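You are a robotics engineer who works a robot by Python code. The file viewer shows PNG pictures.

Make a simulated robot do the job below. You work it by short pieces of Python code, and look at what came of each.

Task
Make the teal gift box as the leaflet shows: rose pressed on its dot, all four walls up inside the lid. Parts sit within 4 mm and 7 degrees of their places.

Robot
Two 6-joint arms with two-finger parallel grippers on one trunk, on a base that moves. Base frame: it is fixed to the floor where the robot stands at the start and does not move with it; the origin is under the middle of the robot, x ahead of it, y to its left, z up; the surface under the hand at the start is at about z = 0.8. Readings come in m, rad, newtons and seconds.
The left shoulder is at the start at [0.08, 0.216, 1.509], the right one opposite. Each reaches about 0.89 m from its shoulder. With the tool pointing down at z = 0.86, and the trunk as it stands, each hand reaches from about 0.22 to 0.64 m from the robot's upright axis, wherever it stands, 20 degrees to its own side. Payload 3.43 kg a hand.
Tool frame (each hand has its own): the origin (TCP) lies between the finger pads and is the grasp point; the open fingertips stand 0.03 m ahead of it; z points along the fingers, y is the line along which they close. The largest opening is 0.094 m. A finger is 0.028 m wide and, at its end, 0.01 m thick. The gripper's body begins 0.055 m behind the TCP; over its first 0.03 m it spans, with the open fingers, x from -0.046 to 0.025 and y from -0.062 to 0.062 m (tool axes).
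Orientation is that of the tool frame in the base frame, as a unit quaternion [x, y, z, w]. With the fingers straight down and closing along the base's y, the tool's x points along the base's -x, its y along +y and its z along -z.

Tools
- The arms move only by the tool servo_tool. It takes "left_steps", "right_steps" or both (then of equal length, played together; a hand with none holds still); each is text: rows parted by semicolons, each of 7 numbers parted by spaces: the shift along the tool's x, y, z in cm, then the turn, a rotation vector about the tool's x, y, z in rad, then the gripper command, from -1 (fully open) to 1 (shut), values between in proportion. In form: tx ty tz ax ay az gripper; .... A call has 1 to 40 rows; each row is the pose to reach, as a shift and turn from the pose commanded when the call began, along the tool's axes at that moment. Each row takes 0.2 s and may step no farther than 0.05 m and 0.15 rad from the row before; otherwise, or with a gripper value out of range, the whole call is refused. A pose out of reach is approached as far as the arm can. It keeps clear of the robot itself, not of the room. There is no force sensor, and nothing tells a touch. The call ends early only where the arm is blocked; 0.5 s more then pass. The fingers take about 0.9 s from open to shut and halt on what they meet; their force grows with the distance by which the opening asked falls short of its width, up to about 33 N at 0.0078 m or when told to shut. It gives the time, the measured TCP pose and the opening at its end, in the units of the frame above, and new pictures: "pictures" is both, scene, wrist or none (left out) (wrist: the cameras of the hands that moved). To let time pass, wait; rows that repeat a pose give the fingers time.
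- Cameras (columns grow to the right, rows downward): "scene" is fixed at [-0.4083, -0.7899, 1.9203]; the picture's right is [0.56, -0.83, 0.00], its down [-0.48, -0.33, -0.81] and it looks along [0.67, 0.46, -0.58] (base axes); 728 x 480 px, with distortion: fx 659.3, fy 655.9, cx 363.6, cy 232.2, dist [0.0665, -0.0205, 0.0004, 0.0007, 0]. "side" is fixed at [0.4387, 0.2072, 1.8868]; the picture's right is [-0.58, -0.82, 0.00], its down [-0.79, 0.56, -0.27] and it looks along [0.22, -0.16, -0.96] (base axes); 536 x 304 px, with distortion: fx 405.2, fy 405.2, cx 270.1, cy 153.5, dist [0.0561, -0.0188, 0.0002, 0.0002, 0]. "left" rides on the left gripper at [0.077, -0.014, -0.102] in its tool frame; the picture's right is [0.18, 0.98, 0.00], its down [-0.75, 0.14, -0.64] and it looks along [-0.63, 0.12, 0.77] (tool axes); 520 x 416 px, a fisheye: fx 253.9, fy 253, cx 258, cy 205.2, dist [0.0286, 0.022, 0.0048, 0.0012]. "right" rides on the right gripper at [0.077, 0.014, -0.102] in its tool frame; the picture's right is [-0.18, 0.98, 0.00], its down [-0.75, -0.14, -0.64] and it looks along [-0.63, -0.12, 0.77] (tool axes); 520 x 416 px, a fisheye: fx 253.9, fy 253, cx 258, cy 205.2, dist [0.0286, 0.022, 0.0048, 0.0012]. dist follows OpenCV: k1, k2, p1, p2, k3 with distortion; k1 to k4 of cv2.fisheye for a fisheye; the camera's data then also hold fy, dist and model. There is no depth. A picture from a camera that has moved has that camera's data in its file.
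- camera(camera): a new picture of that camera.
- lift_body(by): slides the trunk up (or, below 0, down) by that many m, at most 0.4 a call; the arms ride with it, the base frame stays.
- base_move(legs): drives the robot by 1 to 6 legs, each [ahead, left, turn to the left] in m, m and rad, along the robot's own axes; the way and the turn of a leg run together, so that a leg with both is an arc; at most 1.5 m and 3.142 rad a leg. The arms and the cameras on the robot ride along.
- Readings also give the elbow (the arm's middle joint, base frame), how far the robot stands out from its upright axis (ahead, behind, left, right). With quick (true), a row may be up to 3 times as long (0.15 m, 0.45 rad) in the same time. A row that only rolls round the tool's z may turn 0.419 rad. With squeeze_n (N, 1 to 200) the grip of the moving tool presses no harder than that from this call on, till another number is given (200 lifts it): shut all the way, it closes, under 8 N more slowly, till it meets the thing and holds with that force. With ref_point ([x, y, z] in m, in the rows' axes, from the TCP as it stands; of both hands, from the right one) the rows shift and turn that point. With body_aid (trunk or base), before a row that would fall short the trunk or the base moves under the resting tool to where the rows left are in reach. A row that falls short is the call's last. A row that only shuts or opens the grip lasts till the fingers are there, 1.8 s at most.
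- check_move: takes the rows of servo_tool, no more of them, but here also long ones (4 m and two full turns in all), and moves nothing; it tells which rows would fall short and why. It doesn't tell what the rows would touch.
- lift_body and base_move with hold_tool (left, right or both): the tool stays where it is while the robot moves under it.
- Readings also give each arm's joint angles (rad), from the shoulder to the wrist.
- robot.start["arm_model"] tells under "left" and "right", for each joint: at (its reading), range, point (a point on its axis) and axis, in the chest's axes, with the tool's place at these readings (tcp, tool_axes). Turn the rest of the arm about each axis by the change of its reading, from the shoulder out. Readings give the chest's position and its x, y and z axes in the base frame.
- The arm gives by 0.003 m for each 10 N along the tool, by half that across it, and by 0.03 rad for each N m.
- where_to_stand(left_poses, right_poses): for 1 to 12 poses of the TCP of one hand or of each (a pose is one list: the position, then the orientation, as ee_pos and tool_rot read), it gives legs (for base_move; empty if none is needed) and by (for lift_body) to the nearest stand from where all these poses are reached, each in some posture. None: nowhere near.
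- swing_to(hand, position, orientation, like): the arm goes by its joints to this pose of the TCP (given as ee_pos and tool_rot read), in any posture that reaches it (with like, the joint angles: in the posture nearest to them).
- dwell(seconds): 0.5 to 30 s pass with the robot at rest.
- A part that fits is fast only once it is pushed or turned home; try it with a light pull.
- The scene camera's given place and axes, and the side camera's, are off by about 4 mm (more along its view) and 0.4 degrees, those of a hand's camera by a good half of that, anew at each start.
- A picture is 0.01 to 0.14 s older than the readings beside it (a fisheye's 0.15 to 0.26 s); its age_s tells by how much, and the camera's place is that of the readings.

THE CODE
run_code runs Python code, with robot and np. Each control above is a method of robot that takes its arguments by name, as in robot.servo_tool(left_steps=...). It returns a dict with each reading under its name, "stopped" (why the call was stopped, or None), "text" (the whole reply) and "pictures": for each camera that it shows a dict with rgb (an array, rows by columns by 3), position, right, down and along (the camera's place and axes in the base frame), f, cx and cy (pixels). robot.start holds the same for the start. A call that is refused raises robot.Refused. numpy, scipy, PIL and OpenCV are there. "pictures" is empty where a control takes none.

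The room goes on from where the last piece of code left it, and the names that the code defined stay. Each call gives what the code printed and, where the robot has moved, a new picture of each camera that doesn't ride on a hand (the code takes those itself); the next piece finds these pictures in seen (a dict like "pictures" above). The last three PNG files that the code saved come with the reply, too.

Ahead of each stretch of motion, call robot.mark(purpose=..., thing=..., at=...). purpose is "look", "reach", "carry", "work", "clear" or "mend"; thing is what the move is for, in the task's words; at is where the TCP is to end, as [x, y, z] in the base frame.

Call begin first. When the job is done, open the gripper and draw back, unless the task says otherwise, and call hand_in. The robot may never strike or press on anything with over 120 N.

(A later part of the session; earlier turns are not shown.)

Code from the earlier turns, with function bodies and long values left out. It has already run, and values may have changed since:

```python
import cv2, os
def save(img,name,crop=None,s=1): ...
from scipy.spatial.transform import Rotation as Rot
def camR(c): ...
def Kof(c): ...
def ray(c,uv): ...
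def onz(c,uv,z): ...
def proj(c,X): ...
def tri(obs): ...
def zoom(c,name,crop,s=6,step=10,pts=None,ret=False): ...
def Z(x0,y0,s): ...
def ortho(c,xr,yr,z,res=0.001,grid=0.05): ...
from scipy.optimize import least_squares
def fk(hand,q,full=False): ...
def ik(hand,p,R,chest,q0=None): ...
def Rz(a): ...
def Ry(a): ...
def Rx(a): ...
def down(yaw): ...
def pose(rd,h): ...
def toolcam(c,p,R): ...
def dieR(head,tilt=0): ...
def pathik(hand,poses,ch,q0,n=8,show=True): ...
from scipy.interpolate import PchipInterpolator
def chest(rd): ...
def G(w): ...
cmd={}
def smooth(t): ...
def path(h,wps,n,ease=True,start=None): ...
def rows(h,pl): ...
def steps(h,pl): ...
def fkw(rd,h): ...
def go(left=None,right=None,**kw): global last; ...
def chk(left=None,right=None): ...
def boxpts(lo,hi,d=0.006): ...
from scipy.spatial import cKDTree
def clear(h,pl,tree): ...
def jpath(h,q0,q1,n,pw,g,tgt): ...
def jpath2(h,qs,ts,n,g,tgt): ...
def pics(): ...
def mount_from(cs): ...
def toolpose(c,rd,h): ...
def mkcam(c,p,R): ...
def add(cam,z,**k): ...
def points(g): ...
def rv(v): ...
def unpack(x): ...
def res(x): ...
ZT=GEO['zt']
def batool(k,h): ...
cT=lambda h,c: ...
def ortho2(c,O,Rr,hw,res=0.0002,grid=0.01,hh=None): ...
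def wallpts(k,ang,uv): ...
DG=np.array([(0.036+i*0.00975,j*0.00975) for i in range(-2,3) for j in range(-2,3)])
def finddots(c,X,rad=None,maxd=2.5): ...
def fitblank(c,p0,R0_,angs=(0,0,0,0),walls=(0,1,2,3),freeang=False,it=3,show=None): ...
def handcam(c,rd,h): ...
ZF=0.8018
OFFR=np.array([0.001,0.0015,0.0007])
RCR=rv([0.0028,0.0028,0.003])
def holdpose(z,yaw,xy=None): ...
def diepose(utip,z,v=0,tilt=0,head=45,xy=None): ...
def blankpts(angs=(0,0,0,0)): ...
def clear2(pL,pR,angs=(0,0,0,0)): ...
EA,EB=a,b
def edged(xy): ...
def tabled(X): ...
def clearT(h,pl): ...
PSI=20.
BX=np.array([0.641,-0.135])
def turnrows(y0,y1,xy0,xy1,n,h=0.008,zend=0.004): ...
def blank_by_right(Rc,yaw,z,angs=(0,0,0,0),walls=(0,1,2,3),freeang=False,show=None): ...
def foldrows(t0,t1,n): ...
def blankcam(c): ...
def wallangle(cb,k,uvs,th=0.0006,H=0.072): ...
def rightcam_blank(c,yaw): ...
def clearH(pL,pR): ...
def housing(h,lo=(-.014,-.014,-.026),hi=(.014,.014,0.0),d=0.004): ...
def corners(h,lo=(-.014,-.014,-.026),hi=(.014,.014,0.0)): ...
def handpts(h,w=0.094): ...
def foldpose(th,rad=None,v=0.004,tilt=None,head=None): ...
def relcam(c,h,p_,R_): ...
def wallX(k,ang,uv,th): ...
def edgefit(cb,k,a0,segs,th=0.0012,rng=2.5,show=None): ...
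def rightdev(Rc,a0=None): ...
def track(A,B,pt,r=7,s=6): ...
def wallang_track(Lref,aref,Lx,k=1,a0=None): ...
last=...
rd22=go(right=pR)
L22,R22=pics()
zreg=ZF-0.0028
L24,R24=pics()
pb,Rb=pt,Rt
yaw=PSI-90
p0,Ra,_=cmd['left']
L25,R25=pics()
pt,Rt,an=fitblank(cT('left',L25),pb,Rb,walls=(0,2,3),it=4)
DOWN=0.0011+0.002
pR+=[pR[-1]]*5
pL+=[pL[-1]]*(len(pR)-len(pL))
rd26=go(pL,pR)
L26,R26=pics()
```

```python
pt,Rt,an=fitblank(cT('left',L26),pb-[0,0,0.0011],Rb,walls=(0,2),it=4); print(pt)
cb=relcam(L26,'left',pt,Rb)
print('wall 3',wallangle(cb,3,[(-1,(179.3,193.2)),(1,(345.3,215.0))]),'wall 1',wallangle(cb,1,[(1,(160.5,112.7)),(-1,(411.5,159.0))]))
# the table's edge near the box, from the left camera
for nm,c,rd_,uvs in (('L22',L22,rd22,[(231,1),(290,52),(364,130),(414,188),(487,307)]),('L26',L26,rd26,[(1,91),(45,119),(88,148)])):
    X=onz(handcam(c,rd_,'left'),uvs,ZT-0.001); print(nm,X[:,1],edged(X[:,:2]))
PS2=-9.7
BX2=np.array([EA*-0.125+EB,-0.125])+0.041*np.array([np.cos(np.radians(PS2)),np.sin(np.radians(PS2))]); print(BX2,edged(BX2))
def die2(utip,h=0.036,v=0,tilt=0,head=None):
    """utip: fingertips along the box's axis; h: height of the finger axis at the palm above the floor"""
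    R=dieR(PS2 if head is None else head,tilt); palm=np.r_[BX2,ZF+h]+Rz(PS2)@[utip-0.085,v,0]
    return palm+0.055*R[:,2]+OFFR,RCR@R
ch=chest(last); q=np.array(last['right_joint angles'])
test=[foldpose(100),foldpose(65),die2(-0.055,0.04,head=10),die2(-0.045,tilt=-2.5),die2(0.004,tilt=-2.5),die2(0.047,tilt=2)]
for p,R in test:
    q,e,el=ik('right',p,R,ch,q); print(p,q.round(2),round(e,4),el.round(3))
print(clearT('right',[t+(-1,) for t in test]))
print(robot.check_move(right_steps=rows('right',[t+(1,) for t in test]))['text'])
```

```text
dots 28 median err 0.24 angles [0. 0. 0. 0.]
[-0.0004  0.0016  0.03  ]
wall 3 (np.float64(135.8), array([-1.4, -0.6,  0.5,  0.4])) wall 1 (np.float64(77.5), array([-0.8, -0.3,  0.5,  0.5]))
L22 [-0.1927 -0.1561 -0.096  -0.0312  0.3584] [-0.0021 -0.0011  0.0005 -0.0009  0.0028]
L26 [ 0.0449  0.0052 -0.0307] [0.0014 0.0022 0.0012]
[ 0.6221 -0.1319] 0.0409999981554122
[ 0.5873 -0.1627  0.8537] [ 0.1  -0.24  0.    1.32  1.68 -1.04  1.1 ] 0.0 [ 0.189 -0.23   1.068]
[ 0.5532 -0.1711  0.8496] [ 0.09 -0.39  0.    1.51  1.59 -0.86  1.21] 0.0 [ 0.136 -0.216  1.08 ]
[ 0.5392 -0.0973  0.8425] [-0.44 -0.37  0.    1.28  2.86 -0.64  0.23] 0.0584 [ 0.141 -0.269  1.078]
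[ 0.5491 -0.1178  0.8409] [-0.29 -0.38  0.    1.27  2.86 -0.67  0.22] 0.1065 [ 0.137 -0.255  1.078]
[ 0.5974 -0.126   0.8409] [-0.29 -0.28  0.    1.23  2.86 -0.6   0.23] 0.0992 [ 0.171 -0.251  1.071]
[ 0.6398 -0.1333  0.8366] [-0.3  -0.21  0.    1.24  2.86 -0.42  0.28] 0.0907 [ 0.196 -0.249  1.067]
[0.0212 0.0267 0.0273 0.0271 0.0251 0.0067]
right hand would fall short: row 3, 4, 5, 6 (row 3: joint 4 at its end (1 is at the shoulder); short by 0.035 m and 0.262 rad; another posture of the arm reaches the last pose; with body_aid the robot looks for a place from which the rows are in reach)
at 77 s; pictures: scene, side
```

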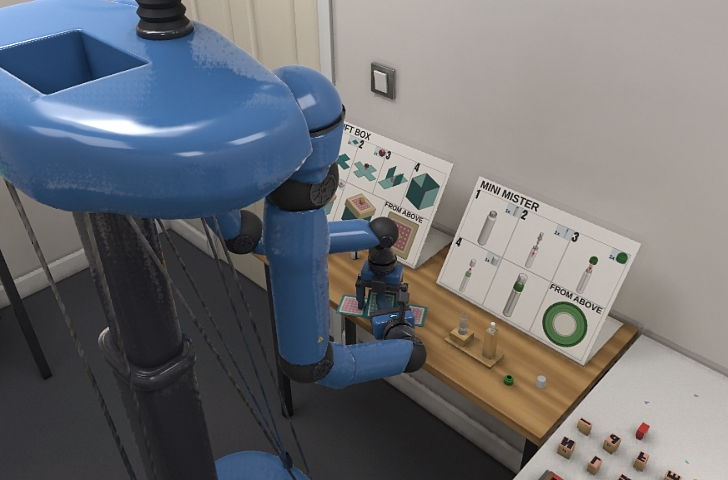

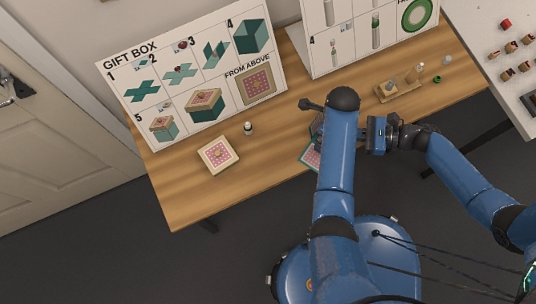

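```python
qa,e,_=ik('right',*foldpose(62),ch,np.array([0.09,-0.39,0,1.51,1.59,-0.86,1.21])); print(qa,e)
q=np.array([-1.0,-0.3,0,1.25,1.0,1.0,2.5]); QB=[]
test=[die2(-0.05,tilt=-1),die2(0.004,tilt=-2.5),die2(0.047,tilt=2)]
for p,R in test:
    q,e,el=ik('right',p,R,ch,q); print(p,q.round(2),round(e,4),el.round(3)); QB.append(q)
qb=QB[0]
def fkW(h,q):
    p,R=fk(h,q); return ch[1]@p+ch[0],ch[1]@R
tg=np.array([0.515,-0.15,0.865])
s=least_squares(lambda x: fkW('right',[x[0],x[1],0,x[2],1.3,0,1.85])[0]-tg,[-0.4,-0.6,1.7]); qm=np.array([s.x[0],s.x[1],0,s.x[2],1.3,0,1.85]); print(qm,fkW('right',qm)[1][:,2],fkW('right',qm)[1][:,0])
f=PchipInterpolator([0,0.45,1],np.array([qa,qm,qb]))
tr=[fkW('right',f(t))+(1.0,) for t in np.linspace(0,1,21)]
for t in tr[::2]: print(t[0],t[1][:,2])
print(clearT('right',tr)); print(clearH([tuple(cmd['left'])]*21,tr))
pre=[foldpose(100)+(1.0,),foldpose(62)+(1.0,)]
print(robot.check_move(right_steps=rows('right',pre+tr[1:]+[t+(1.0,) for t in test]))['text'])
```

```text
[ 0.09   -0.4034  0.      1.5182  1.5772 -0.8389  1.2215] 1.1985119060316435e-11
[ 0.5442 -0.1169  0.8395] [-1.17 -0.18  0.    1.07  1.29  1.26  2.3 ] 0.0 [ 0.22  -0.269  1.066]
[ 0.5974 -0.126   0.8409] [-0.94 -0.1   0.    0.98  1.09  1.12  2.39] 0.0 [ 0.236 -0.244  1.065]
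[ 0.6398 -0.1333  0.8366] [-0.8  -0.06  0.    0.98  1.06  0.94  2.37] 0.0 [ 0.25  -0.234  1.065]
[-0.5022 -0.5889  0.      1.7502  1.3     0.      1.85  ] [ 0.8696  0.2925 -0.3977] [0.3797 0.1189 0.9175]
[ 0.5505 -0.1718  0.8486] [ 0.7776  0.5582 -0.2896]
[ 0.5309 -0.1553  0.8493] [ 0.7694  0.5201 -0.371 ]
[ 0.5178 -0.1487  0.8504] [ 0.7786  0.463  -0.4236]
[ 0.5121 -0.1478  0.8536] [ 0.8057  0.3964 -0.4401]
[ 0.5128 -0.1491  0.8603] [ 0.8466  0.3274 -0.4197]
[ 0.5179 -0.1509  0.8687] [ 0.8919  0.2562 -0.3728]
[ 0.525  -0.1523  0.868 ] [ 0.9298  0.1774 -0.3225]
[ 0.533  -0.1515  0.8597] [ 0.9594  0.0913 -0.2668]
[ 0.5403 -0.1466  0.8485] [ 0.9803  0.0013 -0.1975]
[ 0.545  -0.1357  0.8399] [ 0.9906 -0.0869 -0.1059]
[ 0.5442 -0.117   0.8395] [ 0.9861 -0.1656  0.0142]
[0.0255 0.0272 0.0325 0.0385 0.0436 0.0474 0.0499 0.0515 0.0528 0.0542 0.055  0.0538 0.0507 0.0461 0.0405 0.0345 0.029  0.0247 0.0223 0.0225 0.0261]
[0.0456 0.0497 0.0541 0.0581 0.0613 0.0631 0.0633 0.0619 0.059  0.0547 0.0502 0.0465 0.0434 0.0416 0.0411 0.0418 0.0433 0.0449 0.0459 0.0457 0.0414]
right hand would fall short: row 12, 21, 22, 23 (row 12: the arm can't take that pose from this posture; short by 0.004 m and 0.052 rad; another posture of the arm reaches the last pose; with body_aid the robot looks for a place from which the rows are in reach)
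at 77 s; pictures: scene, side
```

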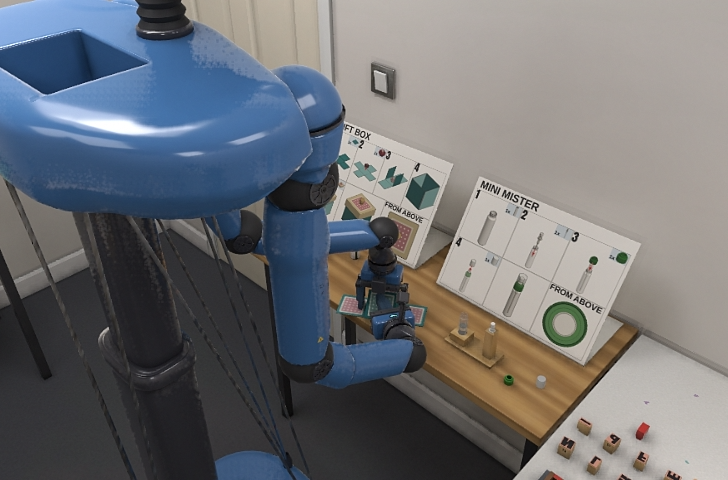

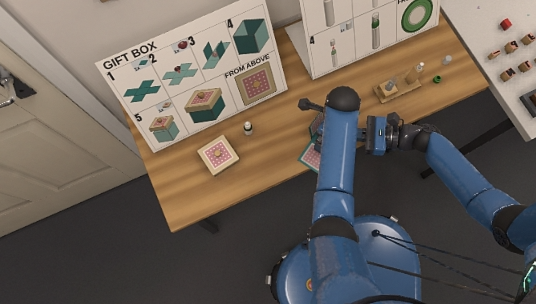

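```python
def ck(pl): return robot.check_move(right_steps=rows('right',pl))['text']
T=lambda ts:[fkW('right',f(t))+(1.0,) for t in ts]
print([round(float(f(t)[5]),2) for t in np.linspace(0,1,21)])
for ts in ([0.1,0.2,0.3,0.38,0.52,0.6,0.7,0.8],[0.1,0.2,0.3,0.38,0.43,0.47,0.52,0.6,0.7,0.8],[0.1,0.2,0.3,0.35,0.55,0.6,0.7,0.8],list(np.linspace(0.03,0.8,30))):
    print(len(ts),ck(pre+T(ts)))
print(ck(pre+T([0.1,0.2,0.3,0.35,0.55,0.6,0.7,0.8,0.9,0.95,1.0])+[t+(1.0,) for t in test]))
```

```text
[-0.84, -0.75, -0.67, -0.58, -0.49, -0.39, -0.3, -0.2, -0.1, 0.0, 0.1, 0.21, 0.32, 0.43, 0.54, 0.66, 0.77, 0.89, 1.01, 1.14, 1.26]
8 every row is in reach
10 every row is in reach
8 right hand would fall short: row 7, 8, 9, 10 (row 7: the arm can't take that pose from this posture; short by 0.009 m and 0.122 rad; another posture of the arm reaches the last pose; with body_aid the robot looks for a place from which the rows are in reach)
30 every row is in reach
right hand would fall short: row 7, 8, 9, 10, 11, 12, 13, 14, 15, 16 (row 7: the arm can't take that pose from this posture; short by 0.009 m and 0.122 rad; another posture of the arm reaches the last pose; with body_aid the robot looks for a place from which the rows are in reach)
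at 77 s; pictures: scene, side
```

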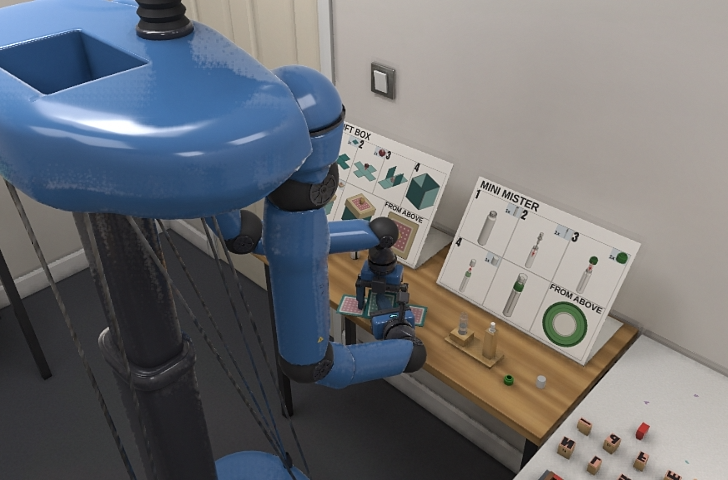

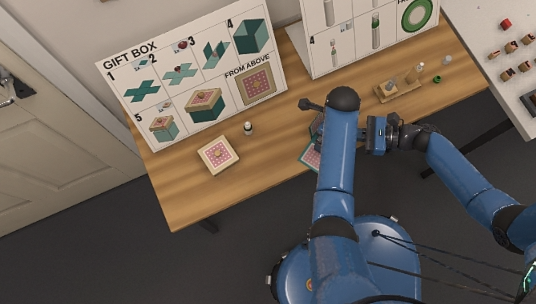

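```python
base=pre+T([0.1,0.2,0.3,0.38,0.43,0.47,0.52,0.6,0.7,0.8])
for u in (-0.05,-0.04,-0.03,-0.02,0.0):
    print(u,ck(base+[die2(u,tilt=-2.5)+(1.0,)]))
print(ck(base+[die2(0.004,tilt=-2.5)+(1.0,),die2(0.047,tilt=2)+(1.0,)]))
for hd_ in (0,-5):
    print(hd_,ck(base+[die2(-0.05,head=hd_)+(1.0,)]))
```

```text
-0.05 right hand would fall short: row 13 (row 13: the arm would meet the robot's body; short by 0.015 m and 0.14 rad; no clear posture reaches the last pose from here; it does with the base 0.0 m ahead and 0.1 to the left; it does with the tool turned by [-0.017, 0.0, 0.262] rad about the base axes; with body_aid the robot looks for a place from which the rows are in reach)
-0.04 right hand would fall short: row 13 (row 13: the arm would meet the robot's body; short by 0.01 m and 0.087 rad; no clear posture reaches the last pose from here; it does with the base 0.0 m ahead and 0.1 to the left; it does with the tool turned by [-0.017, 0.0, 0.262] rad about the base axes; with body_aid the robot looks for a place from which the rows are in reach)
-0.03 every row is in reach
-0.02 every row is in reach
0.0 every row is in reach
every row is in reach
0 right hand would fall short: row 13 (row 13: the arm would meet the robot's body; short by 0.005 m and 0.017 rad; no clear posture reaches the last pose from here; it does with the base 0.0 m ahead and 0.1 to the left; it does with the tool turned by [0.0, 0.0, 0.262] rad about the base axes; with body_aid the robot looks for a place from which the rows are in reach)
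-5 right hand would fall short: row 13 (row 13: the arm would meet the robot's body; short by 0.013 m and 0.07 rad; no clear posture reaches the last pose from here; it does with the base 0.0 m ahead and 0.1 to the left; it does with the tool turned by [0.0, 0.0, 0.262] rad about the base axes; with body_aid the robot looks for a place from which the rows are in reach)
at 77 s; pictures: scene, side
```

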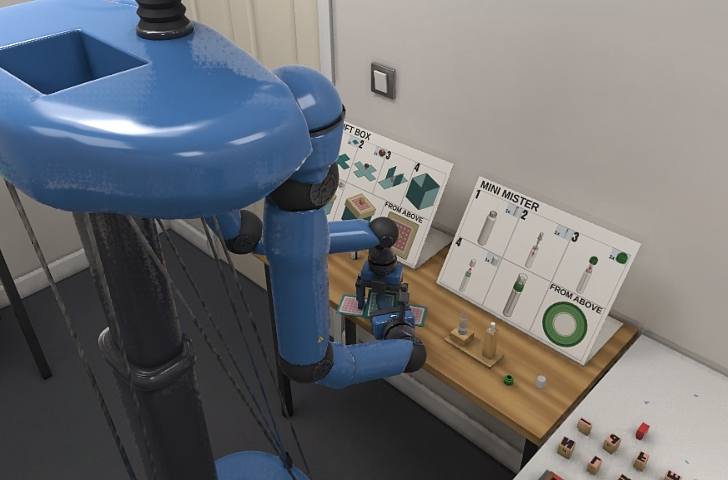

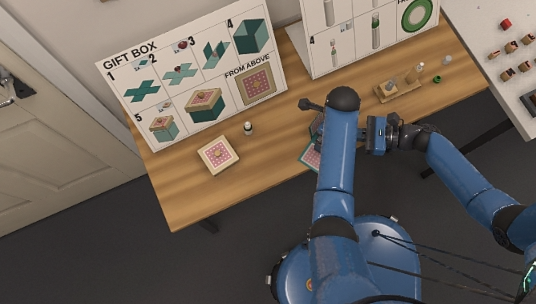

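```python
qb,e,_=ik('right',*die2(-0.028,tilt=-1.5),ch,qb); print(qb,e)
f=PchipInterpolator([0,0.45,1],np.array([qa,qm,qb]))
hl=holdpose(ZF,yaw)+(G(0.037),)
Bw=blankpts((0,78,0,78))@Rz(yaw).T+np.r_[BX,ZF]; tb=cKDTree(Bw)
for t0,t1 in ((0,0.75),(0.15,0.7),(0.2,0.65),(0.25,0.62)):
    tr=[fkW('right',f(t0)*(1-s)+f(t1)*s)+(1.0,) for s in np.linspace(0,1,11)]
    print(t0,t1,'z',np.array([t[0][2] for t in tr]),'table',clearT('right',tr).min().round(3),'left',clearH([hl]*11,tr).min().round(3),'blank',clear('right',tr,tb).min().round(3))
tr=T(np.linspace(0,1,21)); print(clear('right',tr,tb))
```

```text
[-1.0664 -0.1562  0.      1.0403  1.2081  1.195   2.3353] 5.09639348453593e-14
0 0.75 z [0.8486 0.8338 0.8218 0.8132 0.8081 0.8069 0.8095 0.8159 0.826  0.8394 0.8557] table -0.021 left 0.04 blank 0.006
0.15 0.7 z [0.851  0.8438 0.8382 0.8345 0.8327 0.8328 0.8349 0.8388 0.8445 0.8519 0.8609] table 0.017 left 0.04 blank 0.02
0.2 0.65 z [0.8519 0.8477 0.8448 0.843  0.8426 0.8433 0.8454 0.8486 0.8531 0.8586 0.8653] table 0.03 left 0.041 blank 0.026
0.25 0.62 z [0.853  0.8508 0.8494 0.8488 0.8491 0.8501 0.852  0.8547 0.8582 0.8624 0.8673] table 0.037 left 0.043 blank 0.03
[0.0062 0.009  0.016  0.0228 0.0285 0.0333 0.0367 0.0389 0.0398 0.0394 0.0386 0.0376 0.0326 0.0257 0.02   0.0164 0.0164 0.0183 0.0201 0.0168 0.0136]
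at 77 s; pictures: none, as the robot has not moved
```

```python
def offs(t):  # model pose -> command (the model already reproduces commands to a millimetre or two)
    return fkW('right',f(t))+(1.0,)
pR=[foldpose(t)+(1.0,) for t in (133,127,118,108,97,86,74,62)]+[offs(t) for t in (0.07,0.14,0.2,0.24,0.25,0.25)]
pL=[tuple(cmd['left'])]*6+[holdpose(ZF-0.001,yaw)+(-1.0,),holdpose(ZF,yaw)+(-1.0,)]+[holdpose(ZF,yaw)+(1.0,)]*6
chk(pL,pR)
robot.mark(purpose='clear',thing='second wall',at=list(pR[-1][0]))
rd27=go(pL,pR)
print(rd27['right_joint angles'],f(0.25))
L27,R27=pics()
save(L27['rgb'],'l.png',s=2); save(R27['rgb'],'r.png',s=2)
```

```text
L step (np.float64(0.0020999999999999908), 0.0)
R step (np.float64(0.020019580524508397), 0.0671522728516126)
every row is in reach
t 80.3 stopped None
left cmd [ 0.6416 -0.1327  0.8332] read [ 0.6406 -0.132   0.8343] rot err [-0.0001 -0.0036  0.0011] w 0.0515
right cmd [ 0.5138 -0.1456  0.853 ] read [ 0.5121 -0.1471  0.8525] rot err [-0.0002  0.001   0.0022] w 0.0
[-0.244, -0.562, 0.0, 1.721, 1.398, -0.396, 1.588] [-0.2552 -0.5585  0.      1.719   1.3917 -0.3882  1.601 ]
at 81 s; pictures: scene, side, l.png, r.png
```

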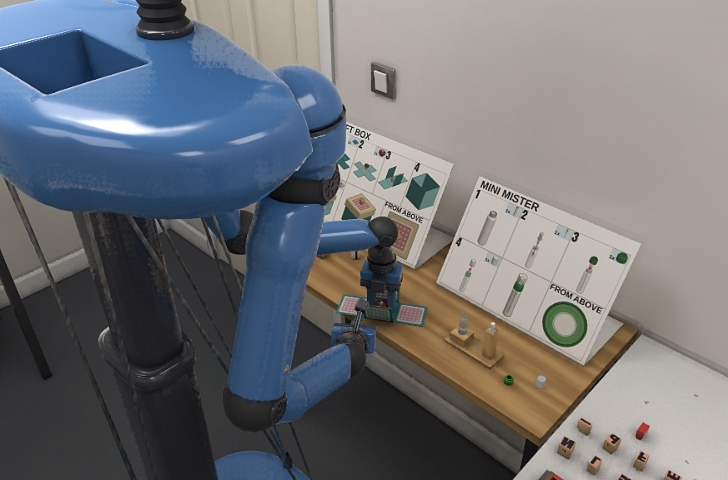

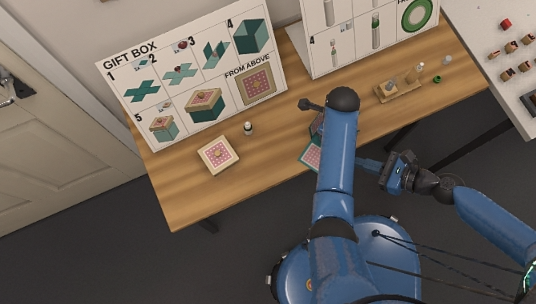

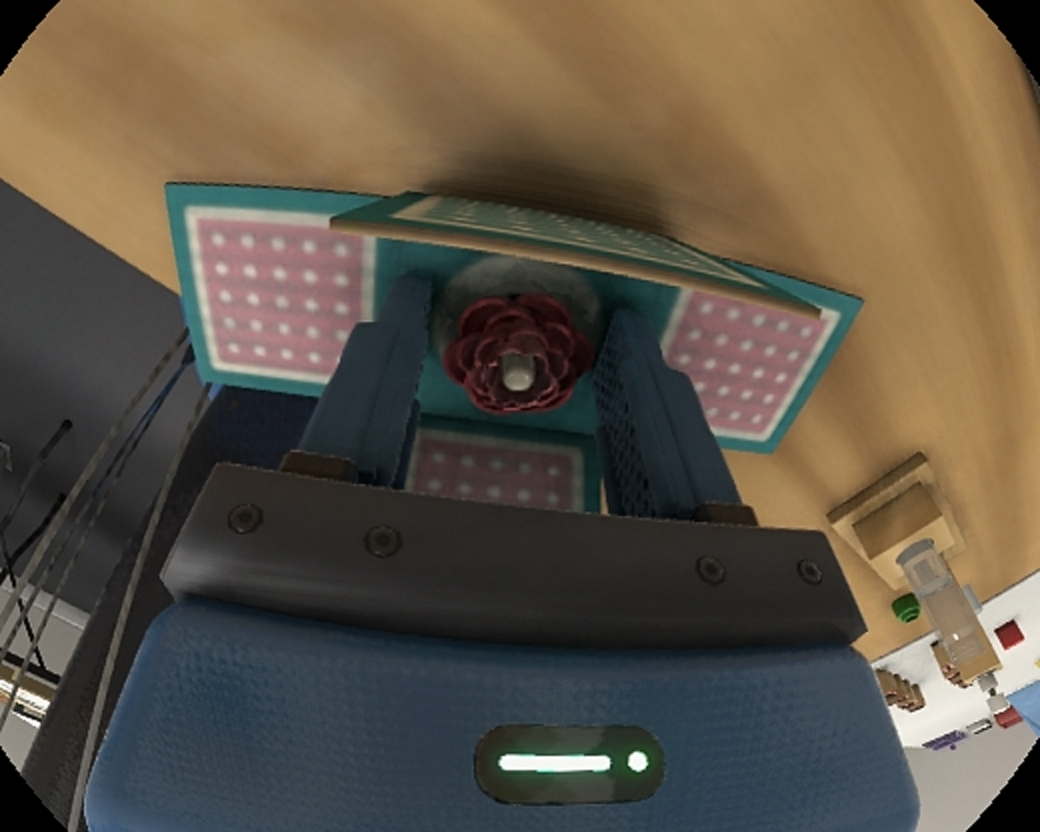

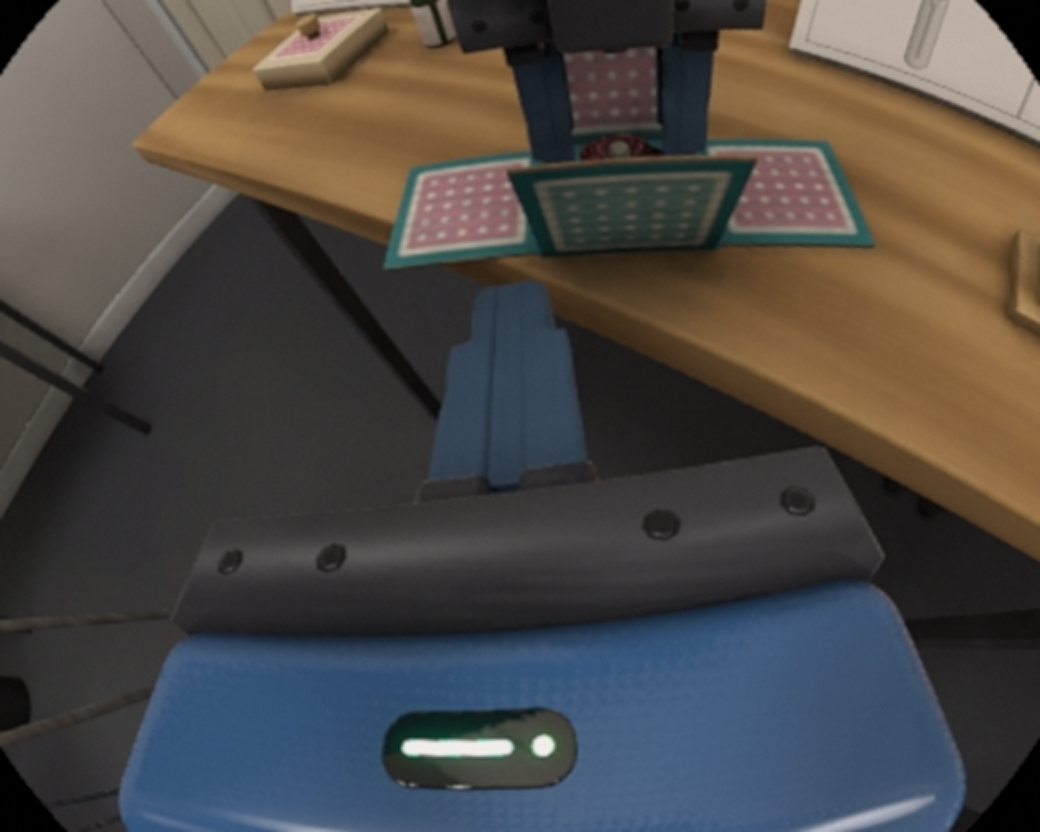

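```python
p,R,_=offs(0.62)
robot.mark(purpose='reach',thing='the other two walls, with the right fingers',at=list(die2(0.004,tilt=-2.5)[0]))
rd28=robot.swing_to(hand='right',position=[float(x) for x in p],orientation=[float(x) for x in Rot.from_matrix(R).as_quat()],like=[float(x) for x in f(0.62)])
last=rd28; cmd['right']=[p,R,1.0]
print(rd28['text']); print(p,f(0.62))
L28,R28=pics()
pt,Rt,an=fitblank(cT('left',L28),pb,Rb,walls=(0,2),it=4); print(pt,pb,np.degrees(Rot.from_matrix(Rb.T@Rt).as_rotvec()))
pt,Rt,an=fitblank(cT('left',L28),pb,Rb,angs=(0,77.5,0,77),walls=(0,2,3),freeang=True,it=4); print(pt,np.degrees(Rot.from_matrix(Rb.T@Rt).as_rotvec()))
save(L28['rgb'],'l.png',s=2); save(R28['rgb'],'r.png',s=2)
```

```text
time: 82.5
left_ee_pos: [0.6407, -0.1319, 0.8341]
left_tool_rot: [0.985, 0.172, -0.003, 0.004]
left_grip_width: 0.0366
left_joint angles: [-0.581, 0.286, 0.0, 1.234, 0.009, -1.52, -2.037]
left_elbow: [0.4132, 0.0831, 1.0932]
right_ee_pos: [0.5295, -0.1546, 0.8664]
right_tool_rot: [0.805, 0.062, 0.587, -0.055]
right_grip_width: 0.0
right_joint angles: [-0.688, -0.545, 0.0, 1.672, 1.243, 0.344, 2.042]
right_elbow: [0.1008, -0.3206, 1.1003]
trunk travel left (down, up): [-0.76, 0.08]
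robot x, y, heading: [0.1983, -0.0178, -0.18]
stands out: [0.544, 0.383, 0.33, 0.392]
chest position: [0.1961, -0.0173, 1.4287]
chest axes: [[0.9843, -0.1767, -0.0001], [0.1767, 0.9843, 0.0], [0.0001, 0.0, 1.0]]
[ 0.5293 -0.1545  0.8673] [-0.693  -0.5429  0.      1.6716  1.2573  0.3493  2.0271]
dots 49 median err 0.18 angles [ 0.  0. -0.  0.]
[-0.0005  0.0016  0.0309] [-0.0009  0.0016  0.0311] [0.2121 0.1188 0.194 ]
dots 49 median err 0.18 angles [ 0.2 77.5 -0.2 77. ]
[-0.0005  0.0016  0.0309] [0.2198 0.2239 0.1819]
at 82 s; pictures: scene, side, l.png, r.png
```

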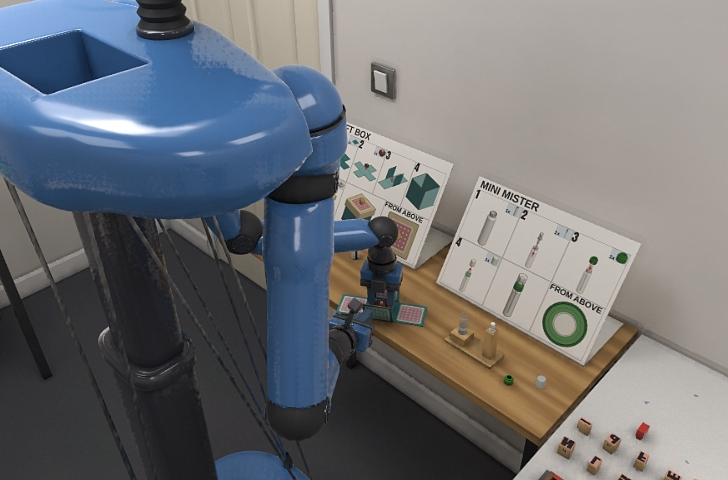

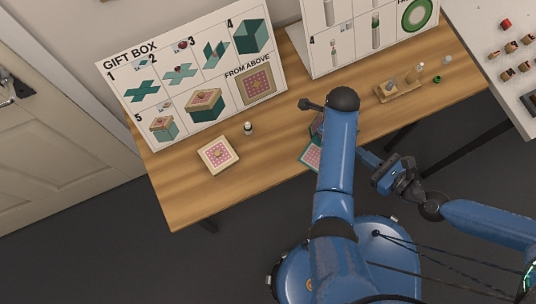

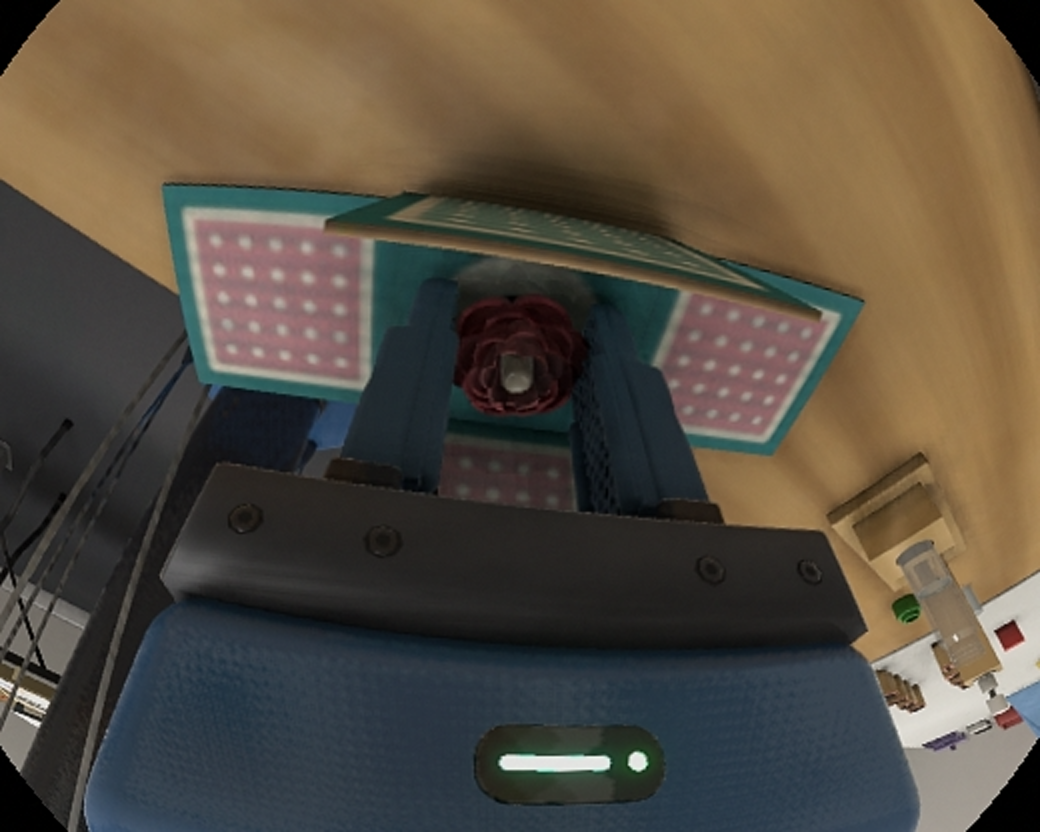

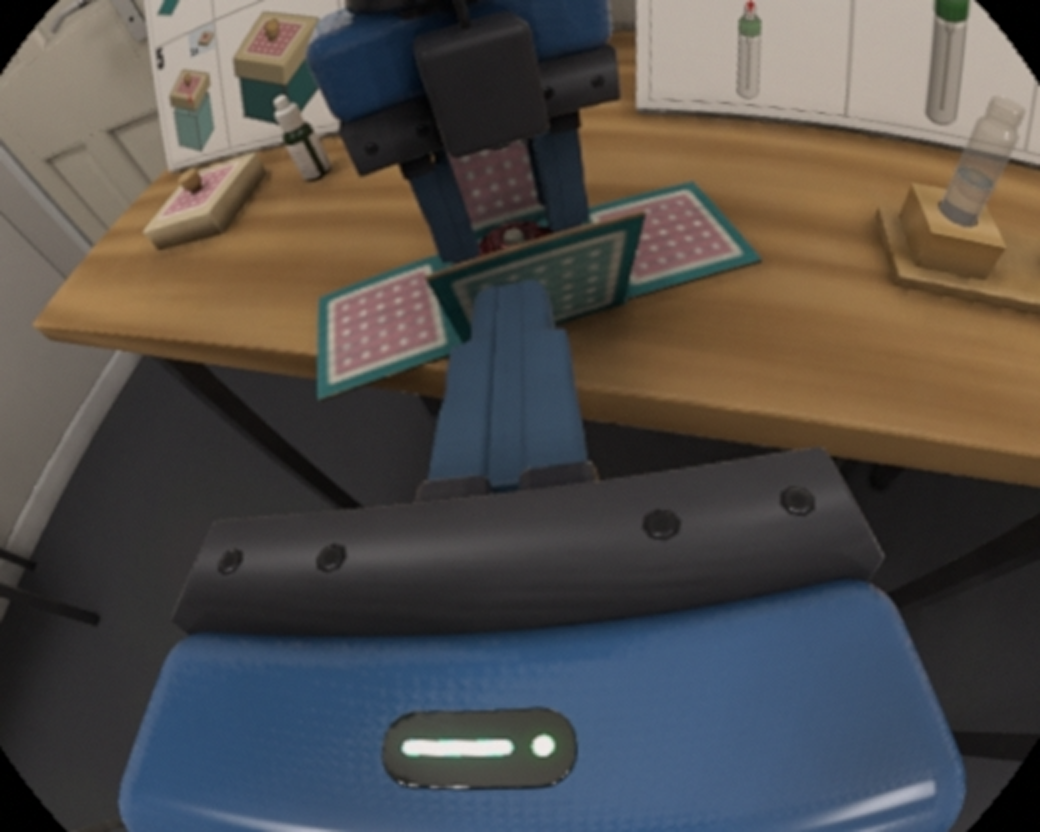

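```python
pb,Rb=pt,rv(np.radians([0.1,0.1,0.19])*0)@Rt
cb=rightcam_blank(R28,yaw); print('wall 3',wallangle(cb,3,[(1,(322.3,106.8)),(-1,(214.2,137.0))]))
Y2=PS2-90
N=18
pL=path('left',[(0.2,*holdpose(ZF+0.022,yaw-5,BX+[0.002,0]),1),(0.5,*holdpose(ZF+0.061,Y2+3,BX+[0.002,0.002]),1),(0.62,*holdpose(ZF+0.063,Y2,BX+[-0.003,0.003]),1),(1,*holdpose(ZF+0.063,Y2,BX2),1)],N)
pR=path('right',[(0.25,*offs(0.75)[:2],1.0),(0.45,*offs(0.9)[:2],-0.4),(0.62,*die2(-0.026,tilt=-1.5),-1),(1,*die2(0.004,tilt=-2.5),-1)],N)
pL+=[pL[-1]]; pR+=[pR[-1]]
print(clear2(pL,pR,(0,77.5,0,76))); print(clearT('right',pR)); chk(pL,pR)
# the same with the fingers lagging 0.7 s
pRl=[(p,R,pR[max(0,i-4)][2]) for i,(p,R,g) in enumerate(pR)]; print(clear2(pL,pRl,(0,77.5,0,76))[0])
```

```text
wall 3 (np.float64(68.4), array([ 1.4, -1.4, -0.2,  0.7]))
[[0.0225 0.0226 0.0224 0.0219 0.0212 0.0193 0.0167 0.0148 0.0156 0.0136 0.011  0.0103 0.0102 0.0099 0.0096 0.0095 0.009  0.0087 0.0087]
 [0.0445 0.0475 0.0517 0.0573 0.0566 0.0511 0.0438 0.0391 0.0383 0.036  0.0328 0.0282 0.0245 0.0222 0.0213 0.021  0.0211 0.0207 0.0207]]
[0.0468 0.0447 0.0421 0.0391 0.0357 0.0318 0.0272 0.0239 0.024  0.0247 0.0252 0.0251 0.025  0.025  0.025  0.025  0.0251 0.0251 0.0251]
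L step (np.float64(0.01074023686833974), 0.08745400369446661)
R step (np.float64(0.009241519217580796), 0.06359376789586707)
every row is in reach
[0.0225 0.0226 0.0224 0.0219 0.0212 0.0202 0.0183 0.016  0.0155 0.0135 0.0106 0.0104 0.0102 0.0099 0.0096 0.0095 0.009  0.0087 0.0087]
at 82 s; pictures: scene, side
```

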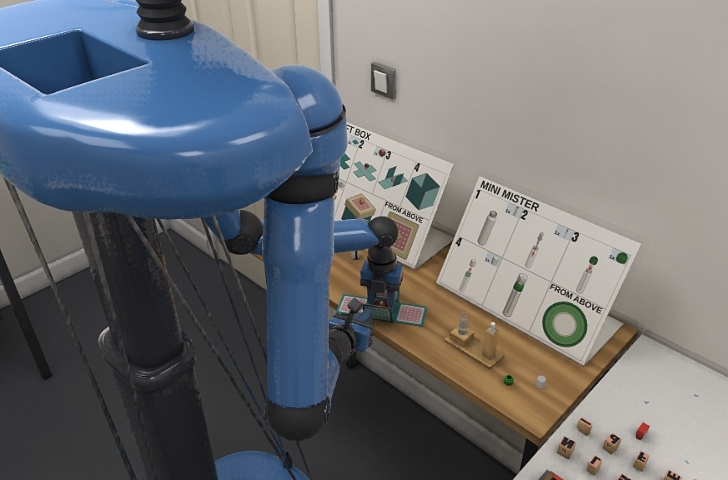

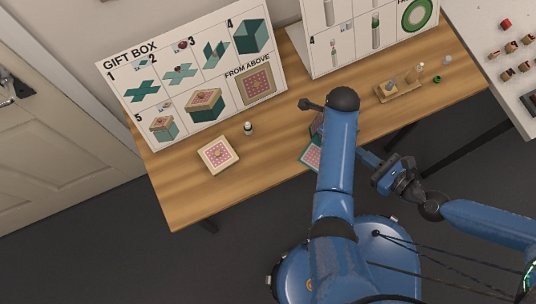

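```python
_=fitblank(cT('left',L28),pb,Rb,angs=(0,77.5,0,69),walls=(0,2,3),freeang=True,it=4)
c2=clear2(pL,pR,(0,77.5,0,67)); print(c2.min(1))
assert c2[0].min()>0.006
robot.mark(purpose='carry',thing='blank over the right fingers, to fold the other two walls',at=list(pL[-1][0]))
rd29=go(pL,pR)
L29,R29=pics()
save(L29['rgb'],'l.png',s=2); save(R29['rgb'],'r.png',s=2)
```

```text
dots 49 median err 0.18 angles [ 0.2 77.5 -0.2 69. ]
[0.0087 0.0207]
t 86.3 stopped None
left cmd [ 0.6234 -0.1299  0.8959] read [ 0.6229 -0.1292  0.8953] rot err [-0.0011 -0.0024  0.0046] w 0.0366
right cmd [ 0.5974 -0.126   0.8409] read [ 0.597  -0.126   0.8406] rot err [ 0.0015  0.005  -0.0007] w 0.0939
at 86 s; pictures: scene, side, l.png, r.png
```

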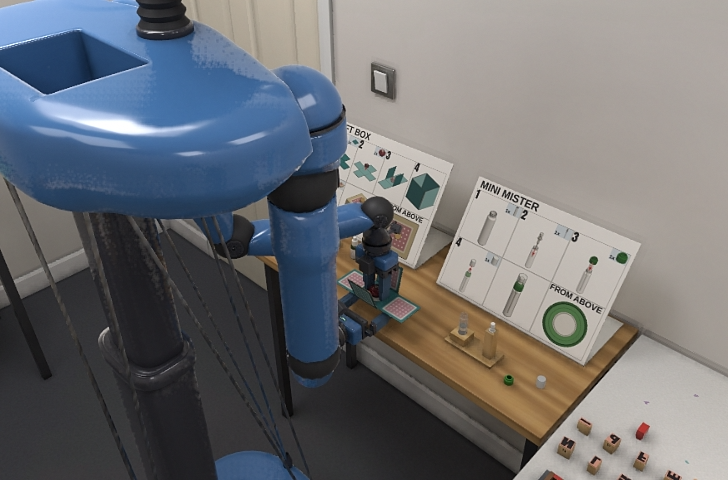

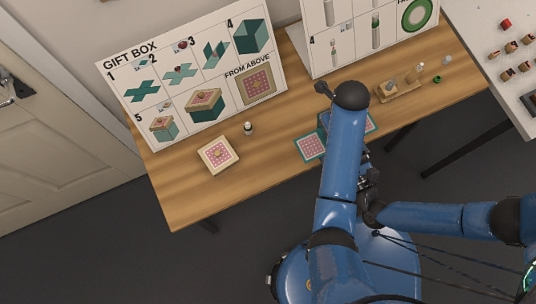

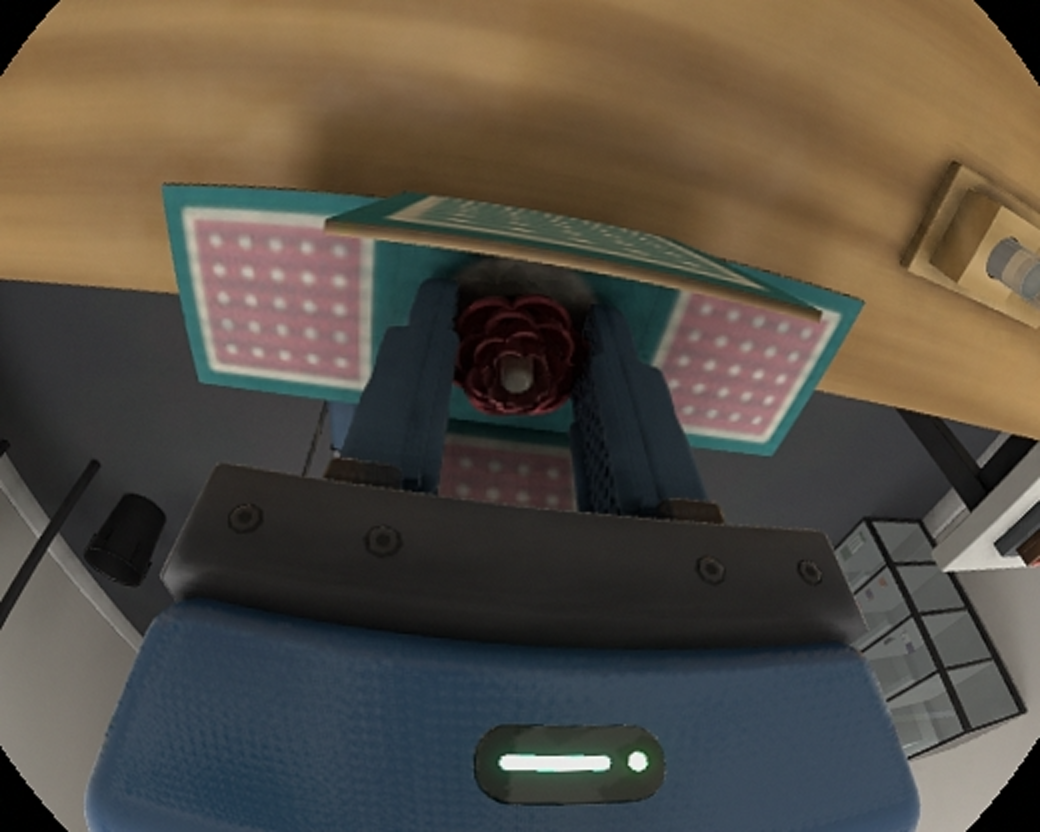

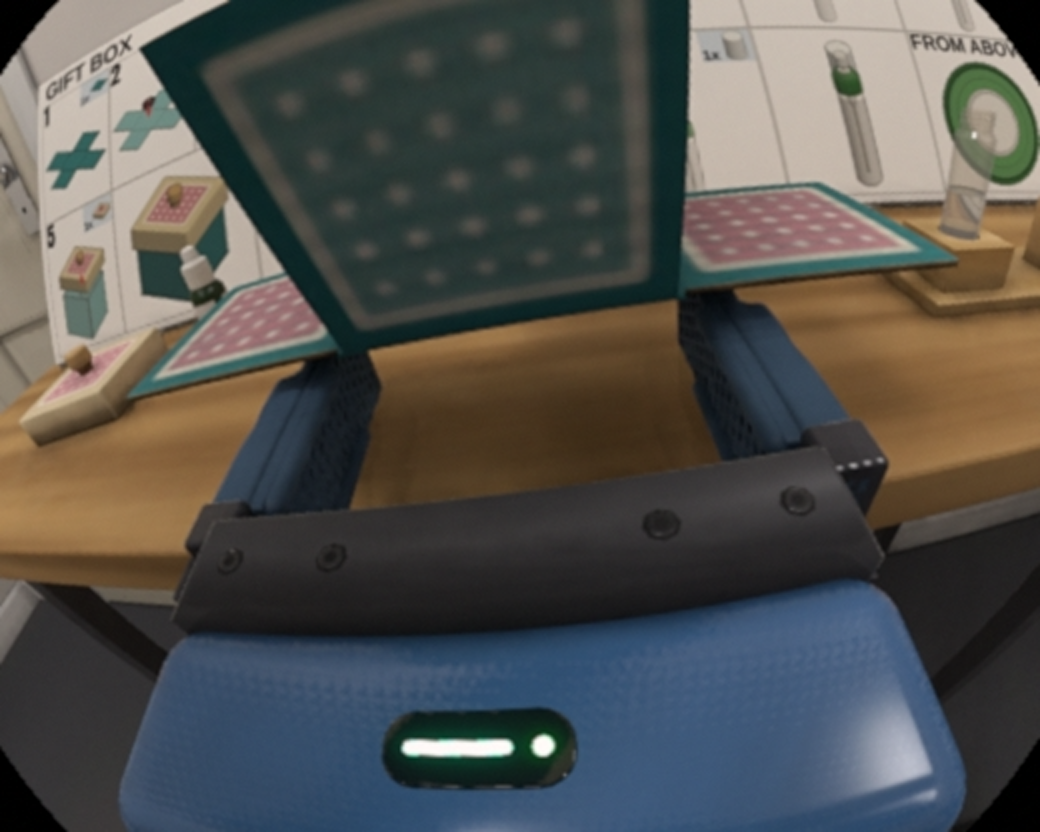

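```python
def finddots2(c,X,minc=5):
    g=cv2.GaussianBlur(c['rgb'].astype(np.float32)@np.array([.5,.5,0],np.float32),(0,0),1.0); uv=proj(c,X); out=[]
    D=np.linalg.norm(uv[:,None]-uv[None],axis=2)+np.eye(len(uv))*1e3
    for (u,v),sp in zip(uv,D.min(1)):
        r_=max(2,int(0.42*sp)); x,y=int(round(u)),int(round(v))
        if x-2*r_<0 or y-2*r_<0 or x+2*r_>=g.shape[1] or y+2*r_>=g.shape[0]: out.append((np.nan,np.nan)); continue
        w=g[y-r_:y+r_+1,x-r_:x+r_+1]; iy,ix=np.unravel_index(w.argmax(),w.shape)
        if iy in (0,2*r_) or ix in (0,2*r_): out.append((np.nan,np.nan)); continue
        x+=ix-r_; y+=iy-r_; w=g[y-r_:y+r_+1,x-r_:x+r_+1]
        if w.max()-np.median(w)<minc: out.append((np.nan,np.nan)); continue
        ww=np.clip(w-(0.5*(w.max()+np.median(w))),0,None); yy,xx=np.mgrid[-r_:r_+1,-r_:r_+1]
        out.append((x+(ww*xx).sum()/ww.sum(),y+(ww*yy).sum()/ww.sum()))
    return np.array(out)
def fitbox(c,p0,R0_,angs,faces,sig=(0.003,0.01,10),it=4,show=None):
    """faces: [(wall, thickness offset, dot index array)]; priors keep unseen freedoms at the start values"""
    x=np.r_[np.zeros(6),angs]; angs=np.array(angs,float)
    def X(x): return np.vstack([wallX(k,x[6+k],DG[ix],th) for k,th,ix in faces])@(rv(x[3:6])@R0_).T+p0+x[:3]
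    for i in range(it):
        uv=finddots2(c,X(x)); ok=~np.isnan(uv[:,0])
        def f_(x):
            e=(proj(c,X(x))[ok]-uv[ok]).ravel()/0.35; e=np.sign(e)*np.sqrt(np.log1p(e*e))
            return np.r_[e,x[:3]/sig[0],x[3:6]/sig[1],(x[6:]-angs)/np.array(sig[2])]
        s=least_squares(f_,x,x_scale='jac'); x=s.x
    e=np.linalg.norm(proj(c,X(x))[ok]-uv[ok],axis=1); print('dots',ok.sum(),'median err',np.median(e).round(2),'angles',x[6:].round(1))
    if show: zoom(c,show[0],show[1],show[2],pts=proj(c,X(x)),step=20)
    return p0+x[:3],rv(x[3:6])@R0_,x[6:]
ALL=np.arange(25)
cR=rightdev(R29)
o=np.r_[BX2,ZF+0.063]
a,b,an=fitbox(cR,o,Rz(Y2),(0,77.5,0,68),[(3,0.0012,ALL),(0,0,ALL),(2,0,ALL)],sig=(0.003,0.005,(0.3,1,0.3,10)),show=('a.png',(50,0,500,220),3))
print('blank - plan in die axes',Rz(PS2).T@(a-o),np.degrees(Rot.from_matrix(Rz(PS2).T@b@Rz(Y2).T@Rz(PS2)).as_rotvec()))
cb=mkcam(R29,b.T@(cR['position']-a),b.T@camR(cR))
print(proj(cb,np.vstack([wallX(3,an[3],[(0,.036),(0,-.036),(0.072,-.036)],0.0012),wallX(0,0,[(.072,-.036),(.072,.036)],0),wallX(2,0,[(.072,.036)],0)]))*2+.5)
```

```text
dots 60 median err 0.33 angles [ 0.3 77.5  0.2 68.4]
blank - plan in die axes [ 0.0003 -0.0013  0.0003] [-0.4483 -0.3721  0.0748]
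[[677.2378 297.3196]
 [344.3229 353.8021]
 [132.3242  49.134 ]
 [955.8142 259.7414]
 [817.9453 181.5699]
 [126.7    396.8545]]
at 86 s; pictures: a.png
```

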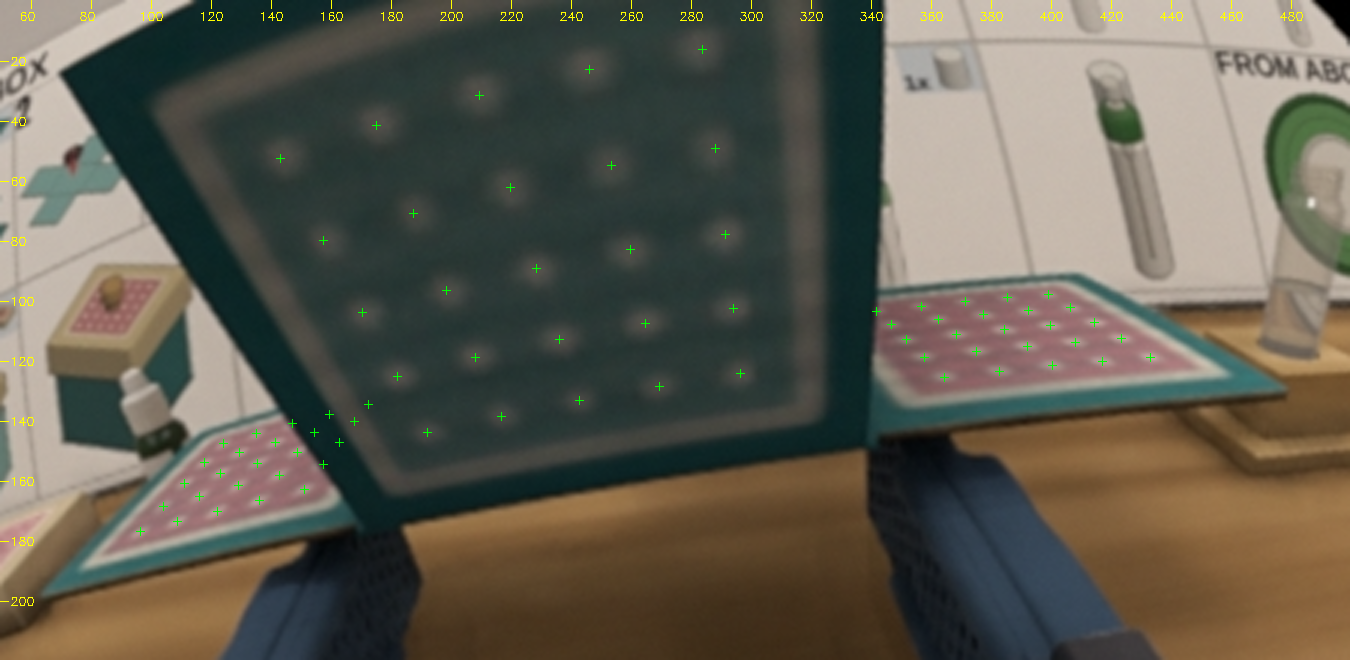

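```python
def onx(c,uv,x):
    d_=ray(c,uv); p=np.array(c['position']); return p+d_*((x-p[0])/d_[:,0:1])
cT_=cT('right',R22)
g=R22['rgb'].astype(np.float32); bl=g[...,2]-g[...,0]
for v in (152,158,180,195,210,225):
    row=bl[v,205:310]; th=0.5*(np.percentile(row,10)+np.percentile(row,90)); ix=np.where(row>th)[0]; l_,r__=ix[0],ix[-1]
    l_=l_-(row[l_]-th)/(row[l_]-row[l_-1]); r__=r__+(row[r__]-th)/(row[r__]-row[r__+1])
    X=onx(cT_,[(205+l_,v),(205+r__,v)],0.013); print(v,X[:,1],X[:,1].mean(),X[:,2])
print('screws',onx(cT_,[(114.7,279.7),(165.3,278.3),(330.3,261.4),(398.4,249.9)],0.023)[:,1])
cL_=cT('left',L22); print('left screws',onx(cL_,[(122.5,258.8),(191.1,270.2),(355.0,284.8),(404.5,285.8)],0.023)[:,1])
```

```text
152 [-0.0105  0.0105] -2.4565131785329007e-05 [0.0226 0.0153]
158 [-0.0106  0.0105] -9.678373932711995e-06 [0.0158 0.0089]
180 [-0.0145  0.0138] -0.0003506469942887421 [-0.0039 -0.0115]
195 [-0.0138  0.0136] -0.00011608656696996365 [-0.0156 -0.0221]
210 [-0.0143  0.0139] -0.00023219748888517362 [-0.0254 -0.0313]
225 [-0.0143  0.014 ] -0.00019585046056149174 [-0.0341 -0.0393]
screws [-0.0416 -0.0229  0.0223  0.0409]
left screws [-0.0391 -0.0207  0.0244  0.0429]
at 86 s; pictures: none, as the robot has not moved
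```

```python
VD=-0.0011
zs=[0.060,0.057,0.055,0.053,0.051,0.049,0.046,0.042,0.037,0.031,0.024,0.017,0.011,0.007,0.004,0.004]
pL=[holdpose(ZF+z,Y2,BX2)+(1.0,) for z in zs]
pR=[die2(0.004,v=VD,tilt=-2.5)+(-1.0,)]*len(zs)
robot.mark(purpose='work',thing='fold the other two walls up',at=list(holdpose(ZF,Y2,BX2)[0]))
rd30=go(pL,pR)
L30,R30=pics()
save(L30['rgb'],'l.png',s=2); save(R30['rgb'],'r.png',s=2)
```

```text
t 89.8 stopped None
left cmd [ 0.6234 -0.1299  0.8369] read [ 0.6216 -0.1308  0.8371] rot err [ 0.0011 -0.0005  0.0046] w 0.0366
right cmd [ 0.5972 -0.1271  0.8409] read [ 0.5976 -0.1261  0.8398] rot err [-0.0021 -0.0032  0.002 ] w 0.0939
at 90 s; pictures: scene, side, l.png, r.png
```

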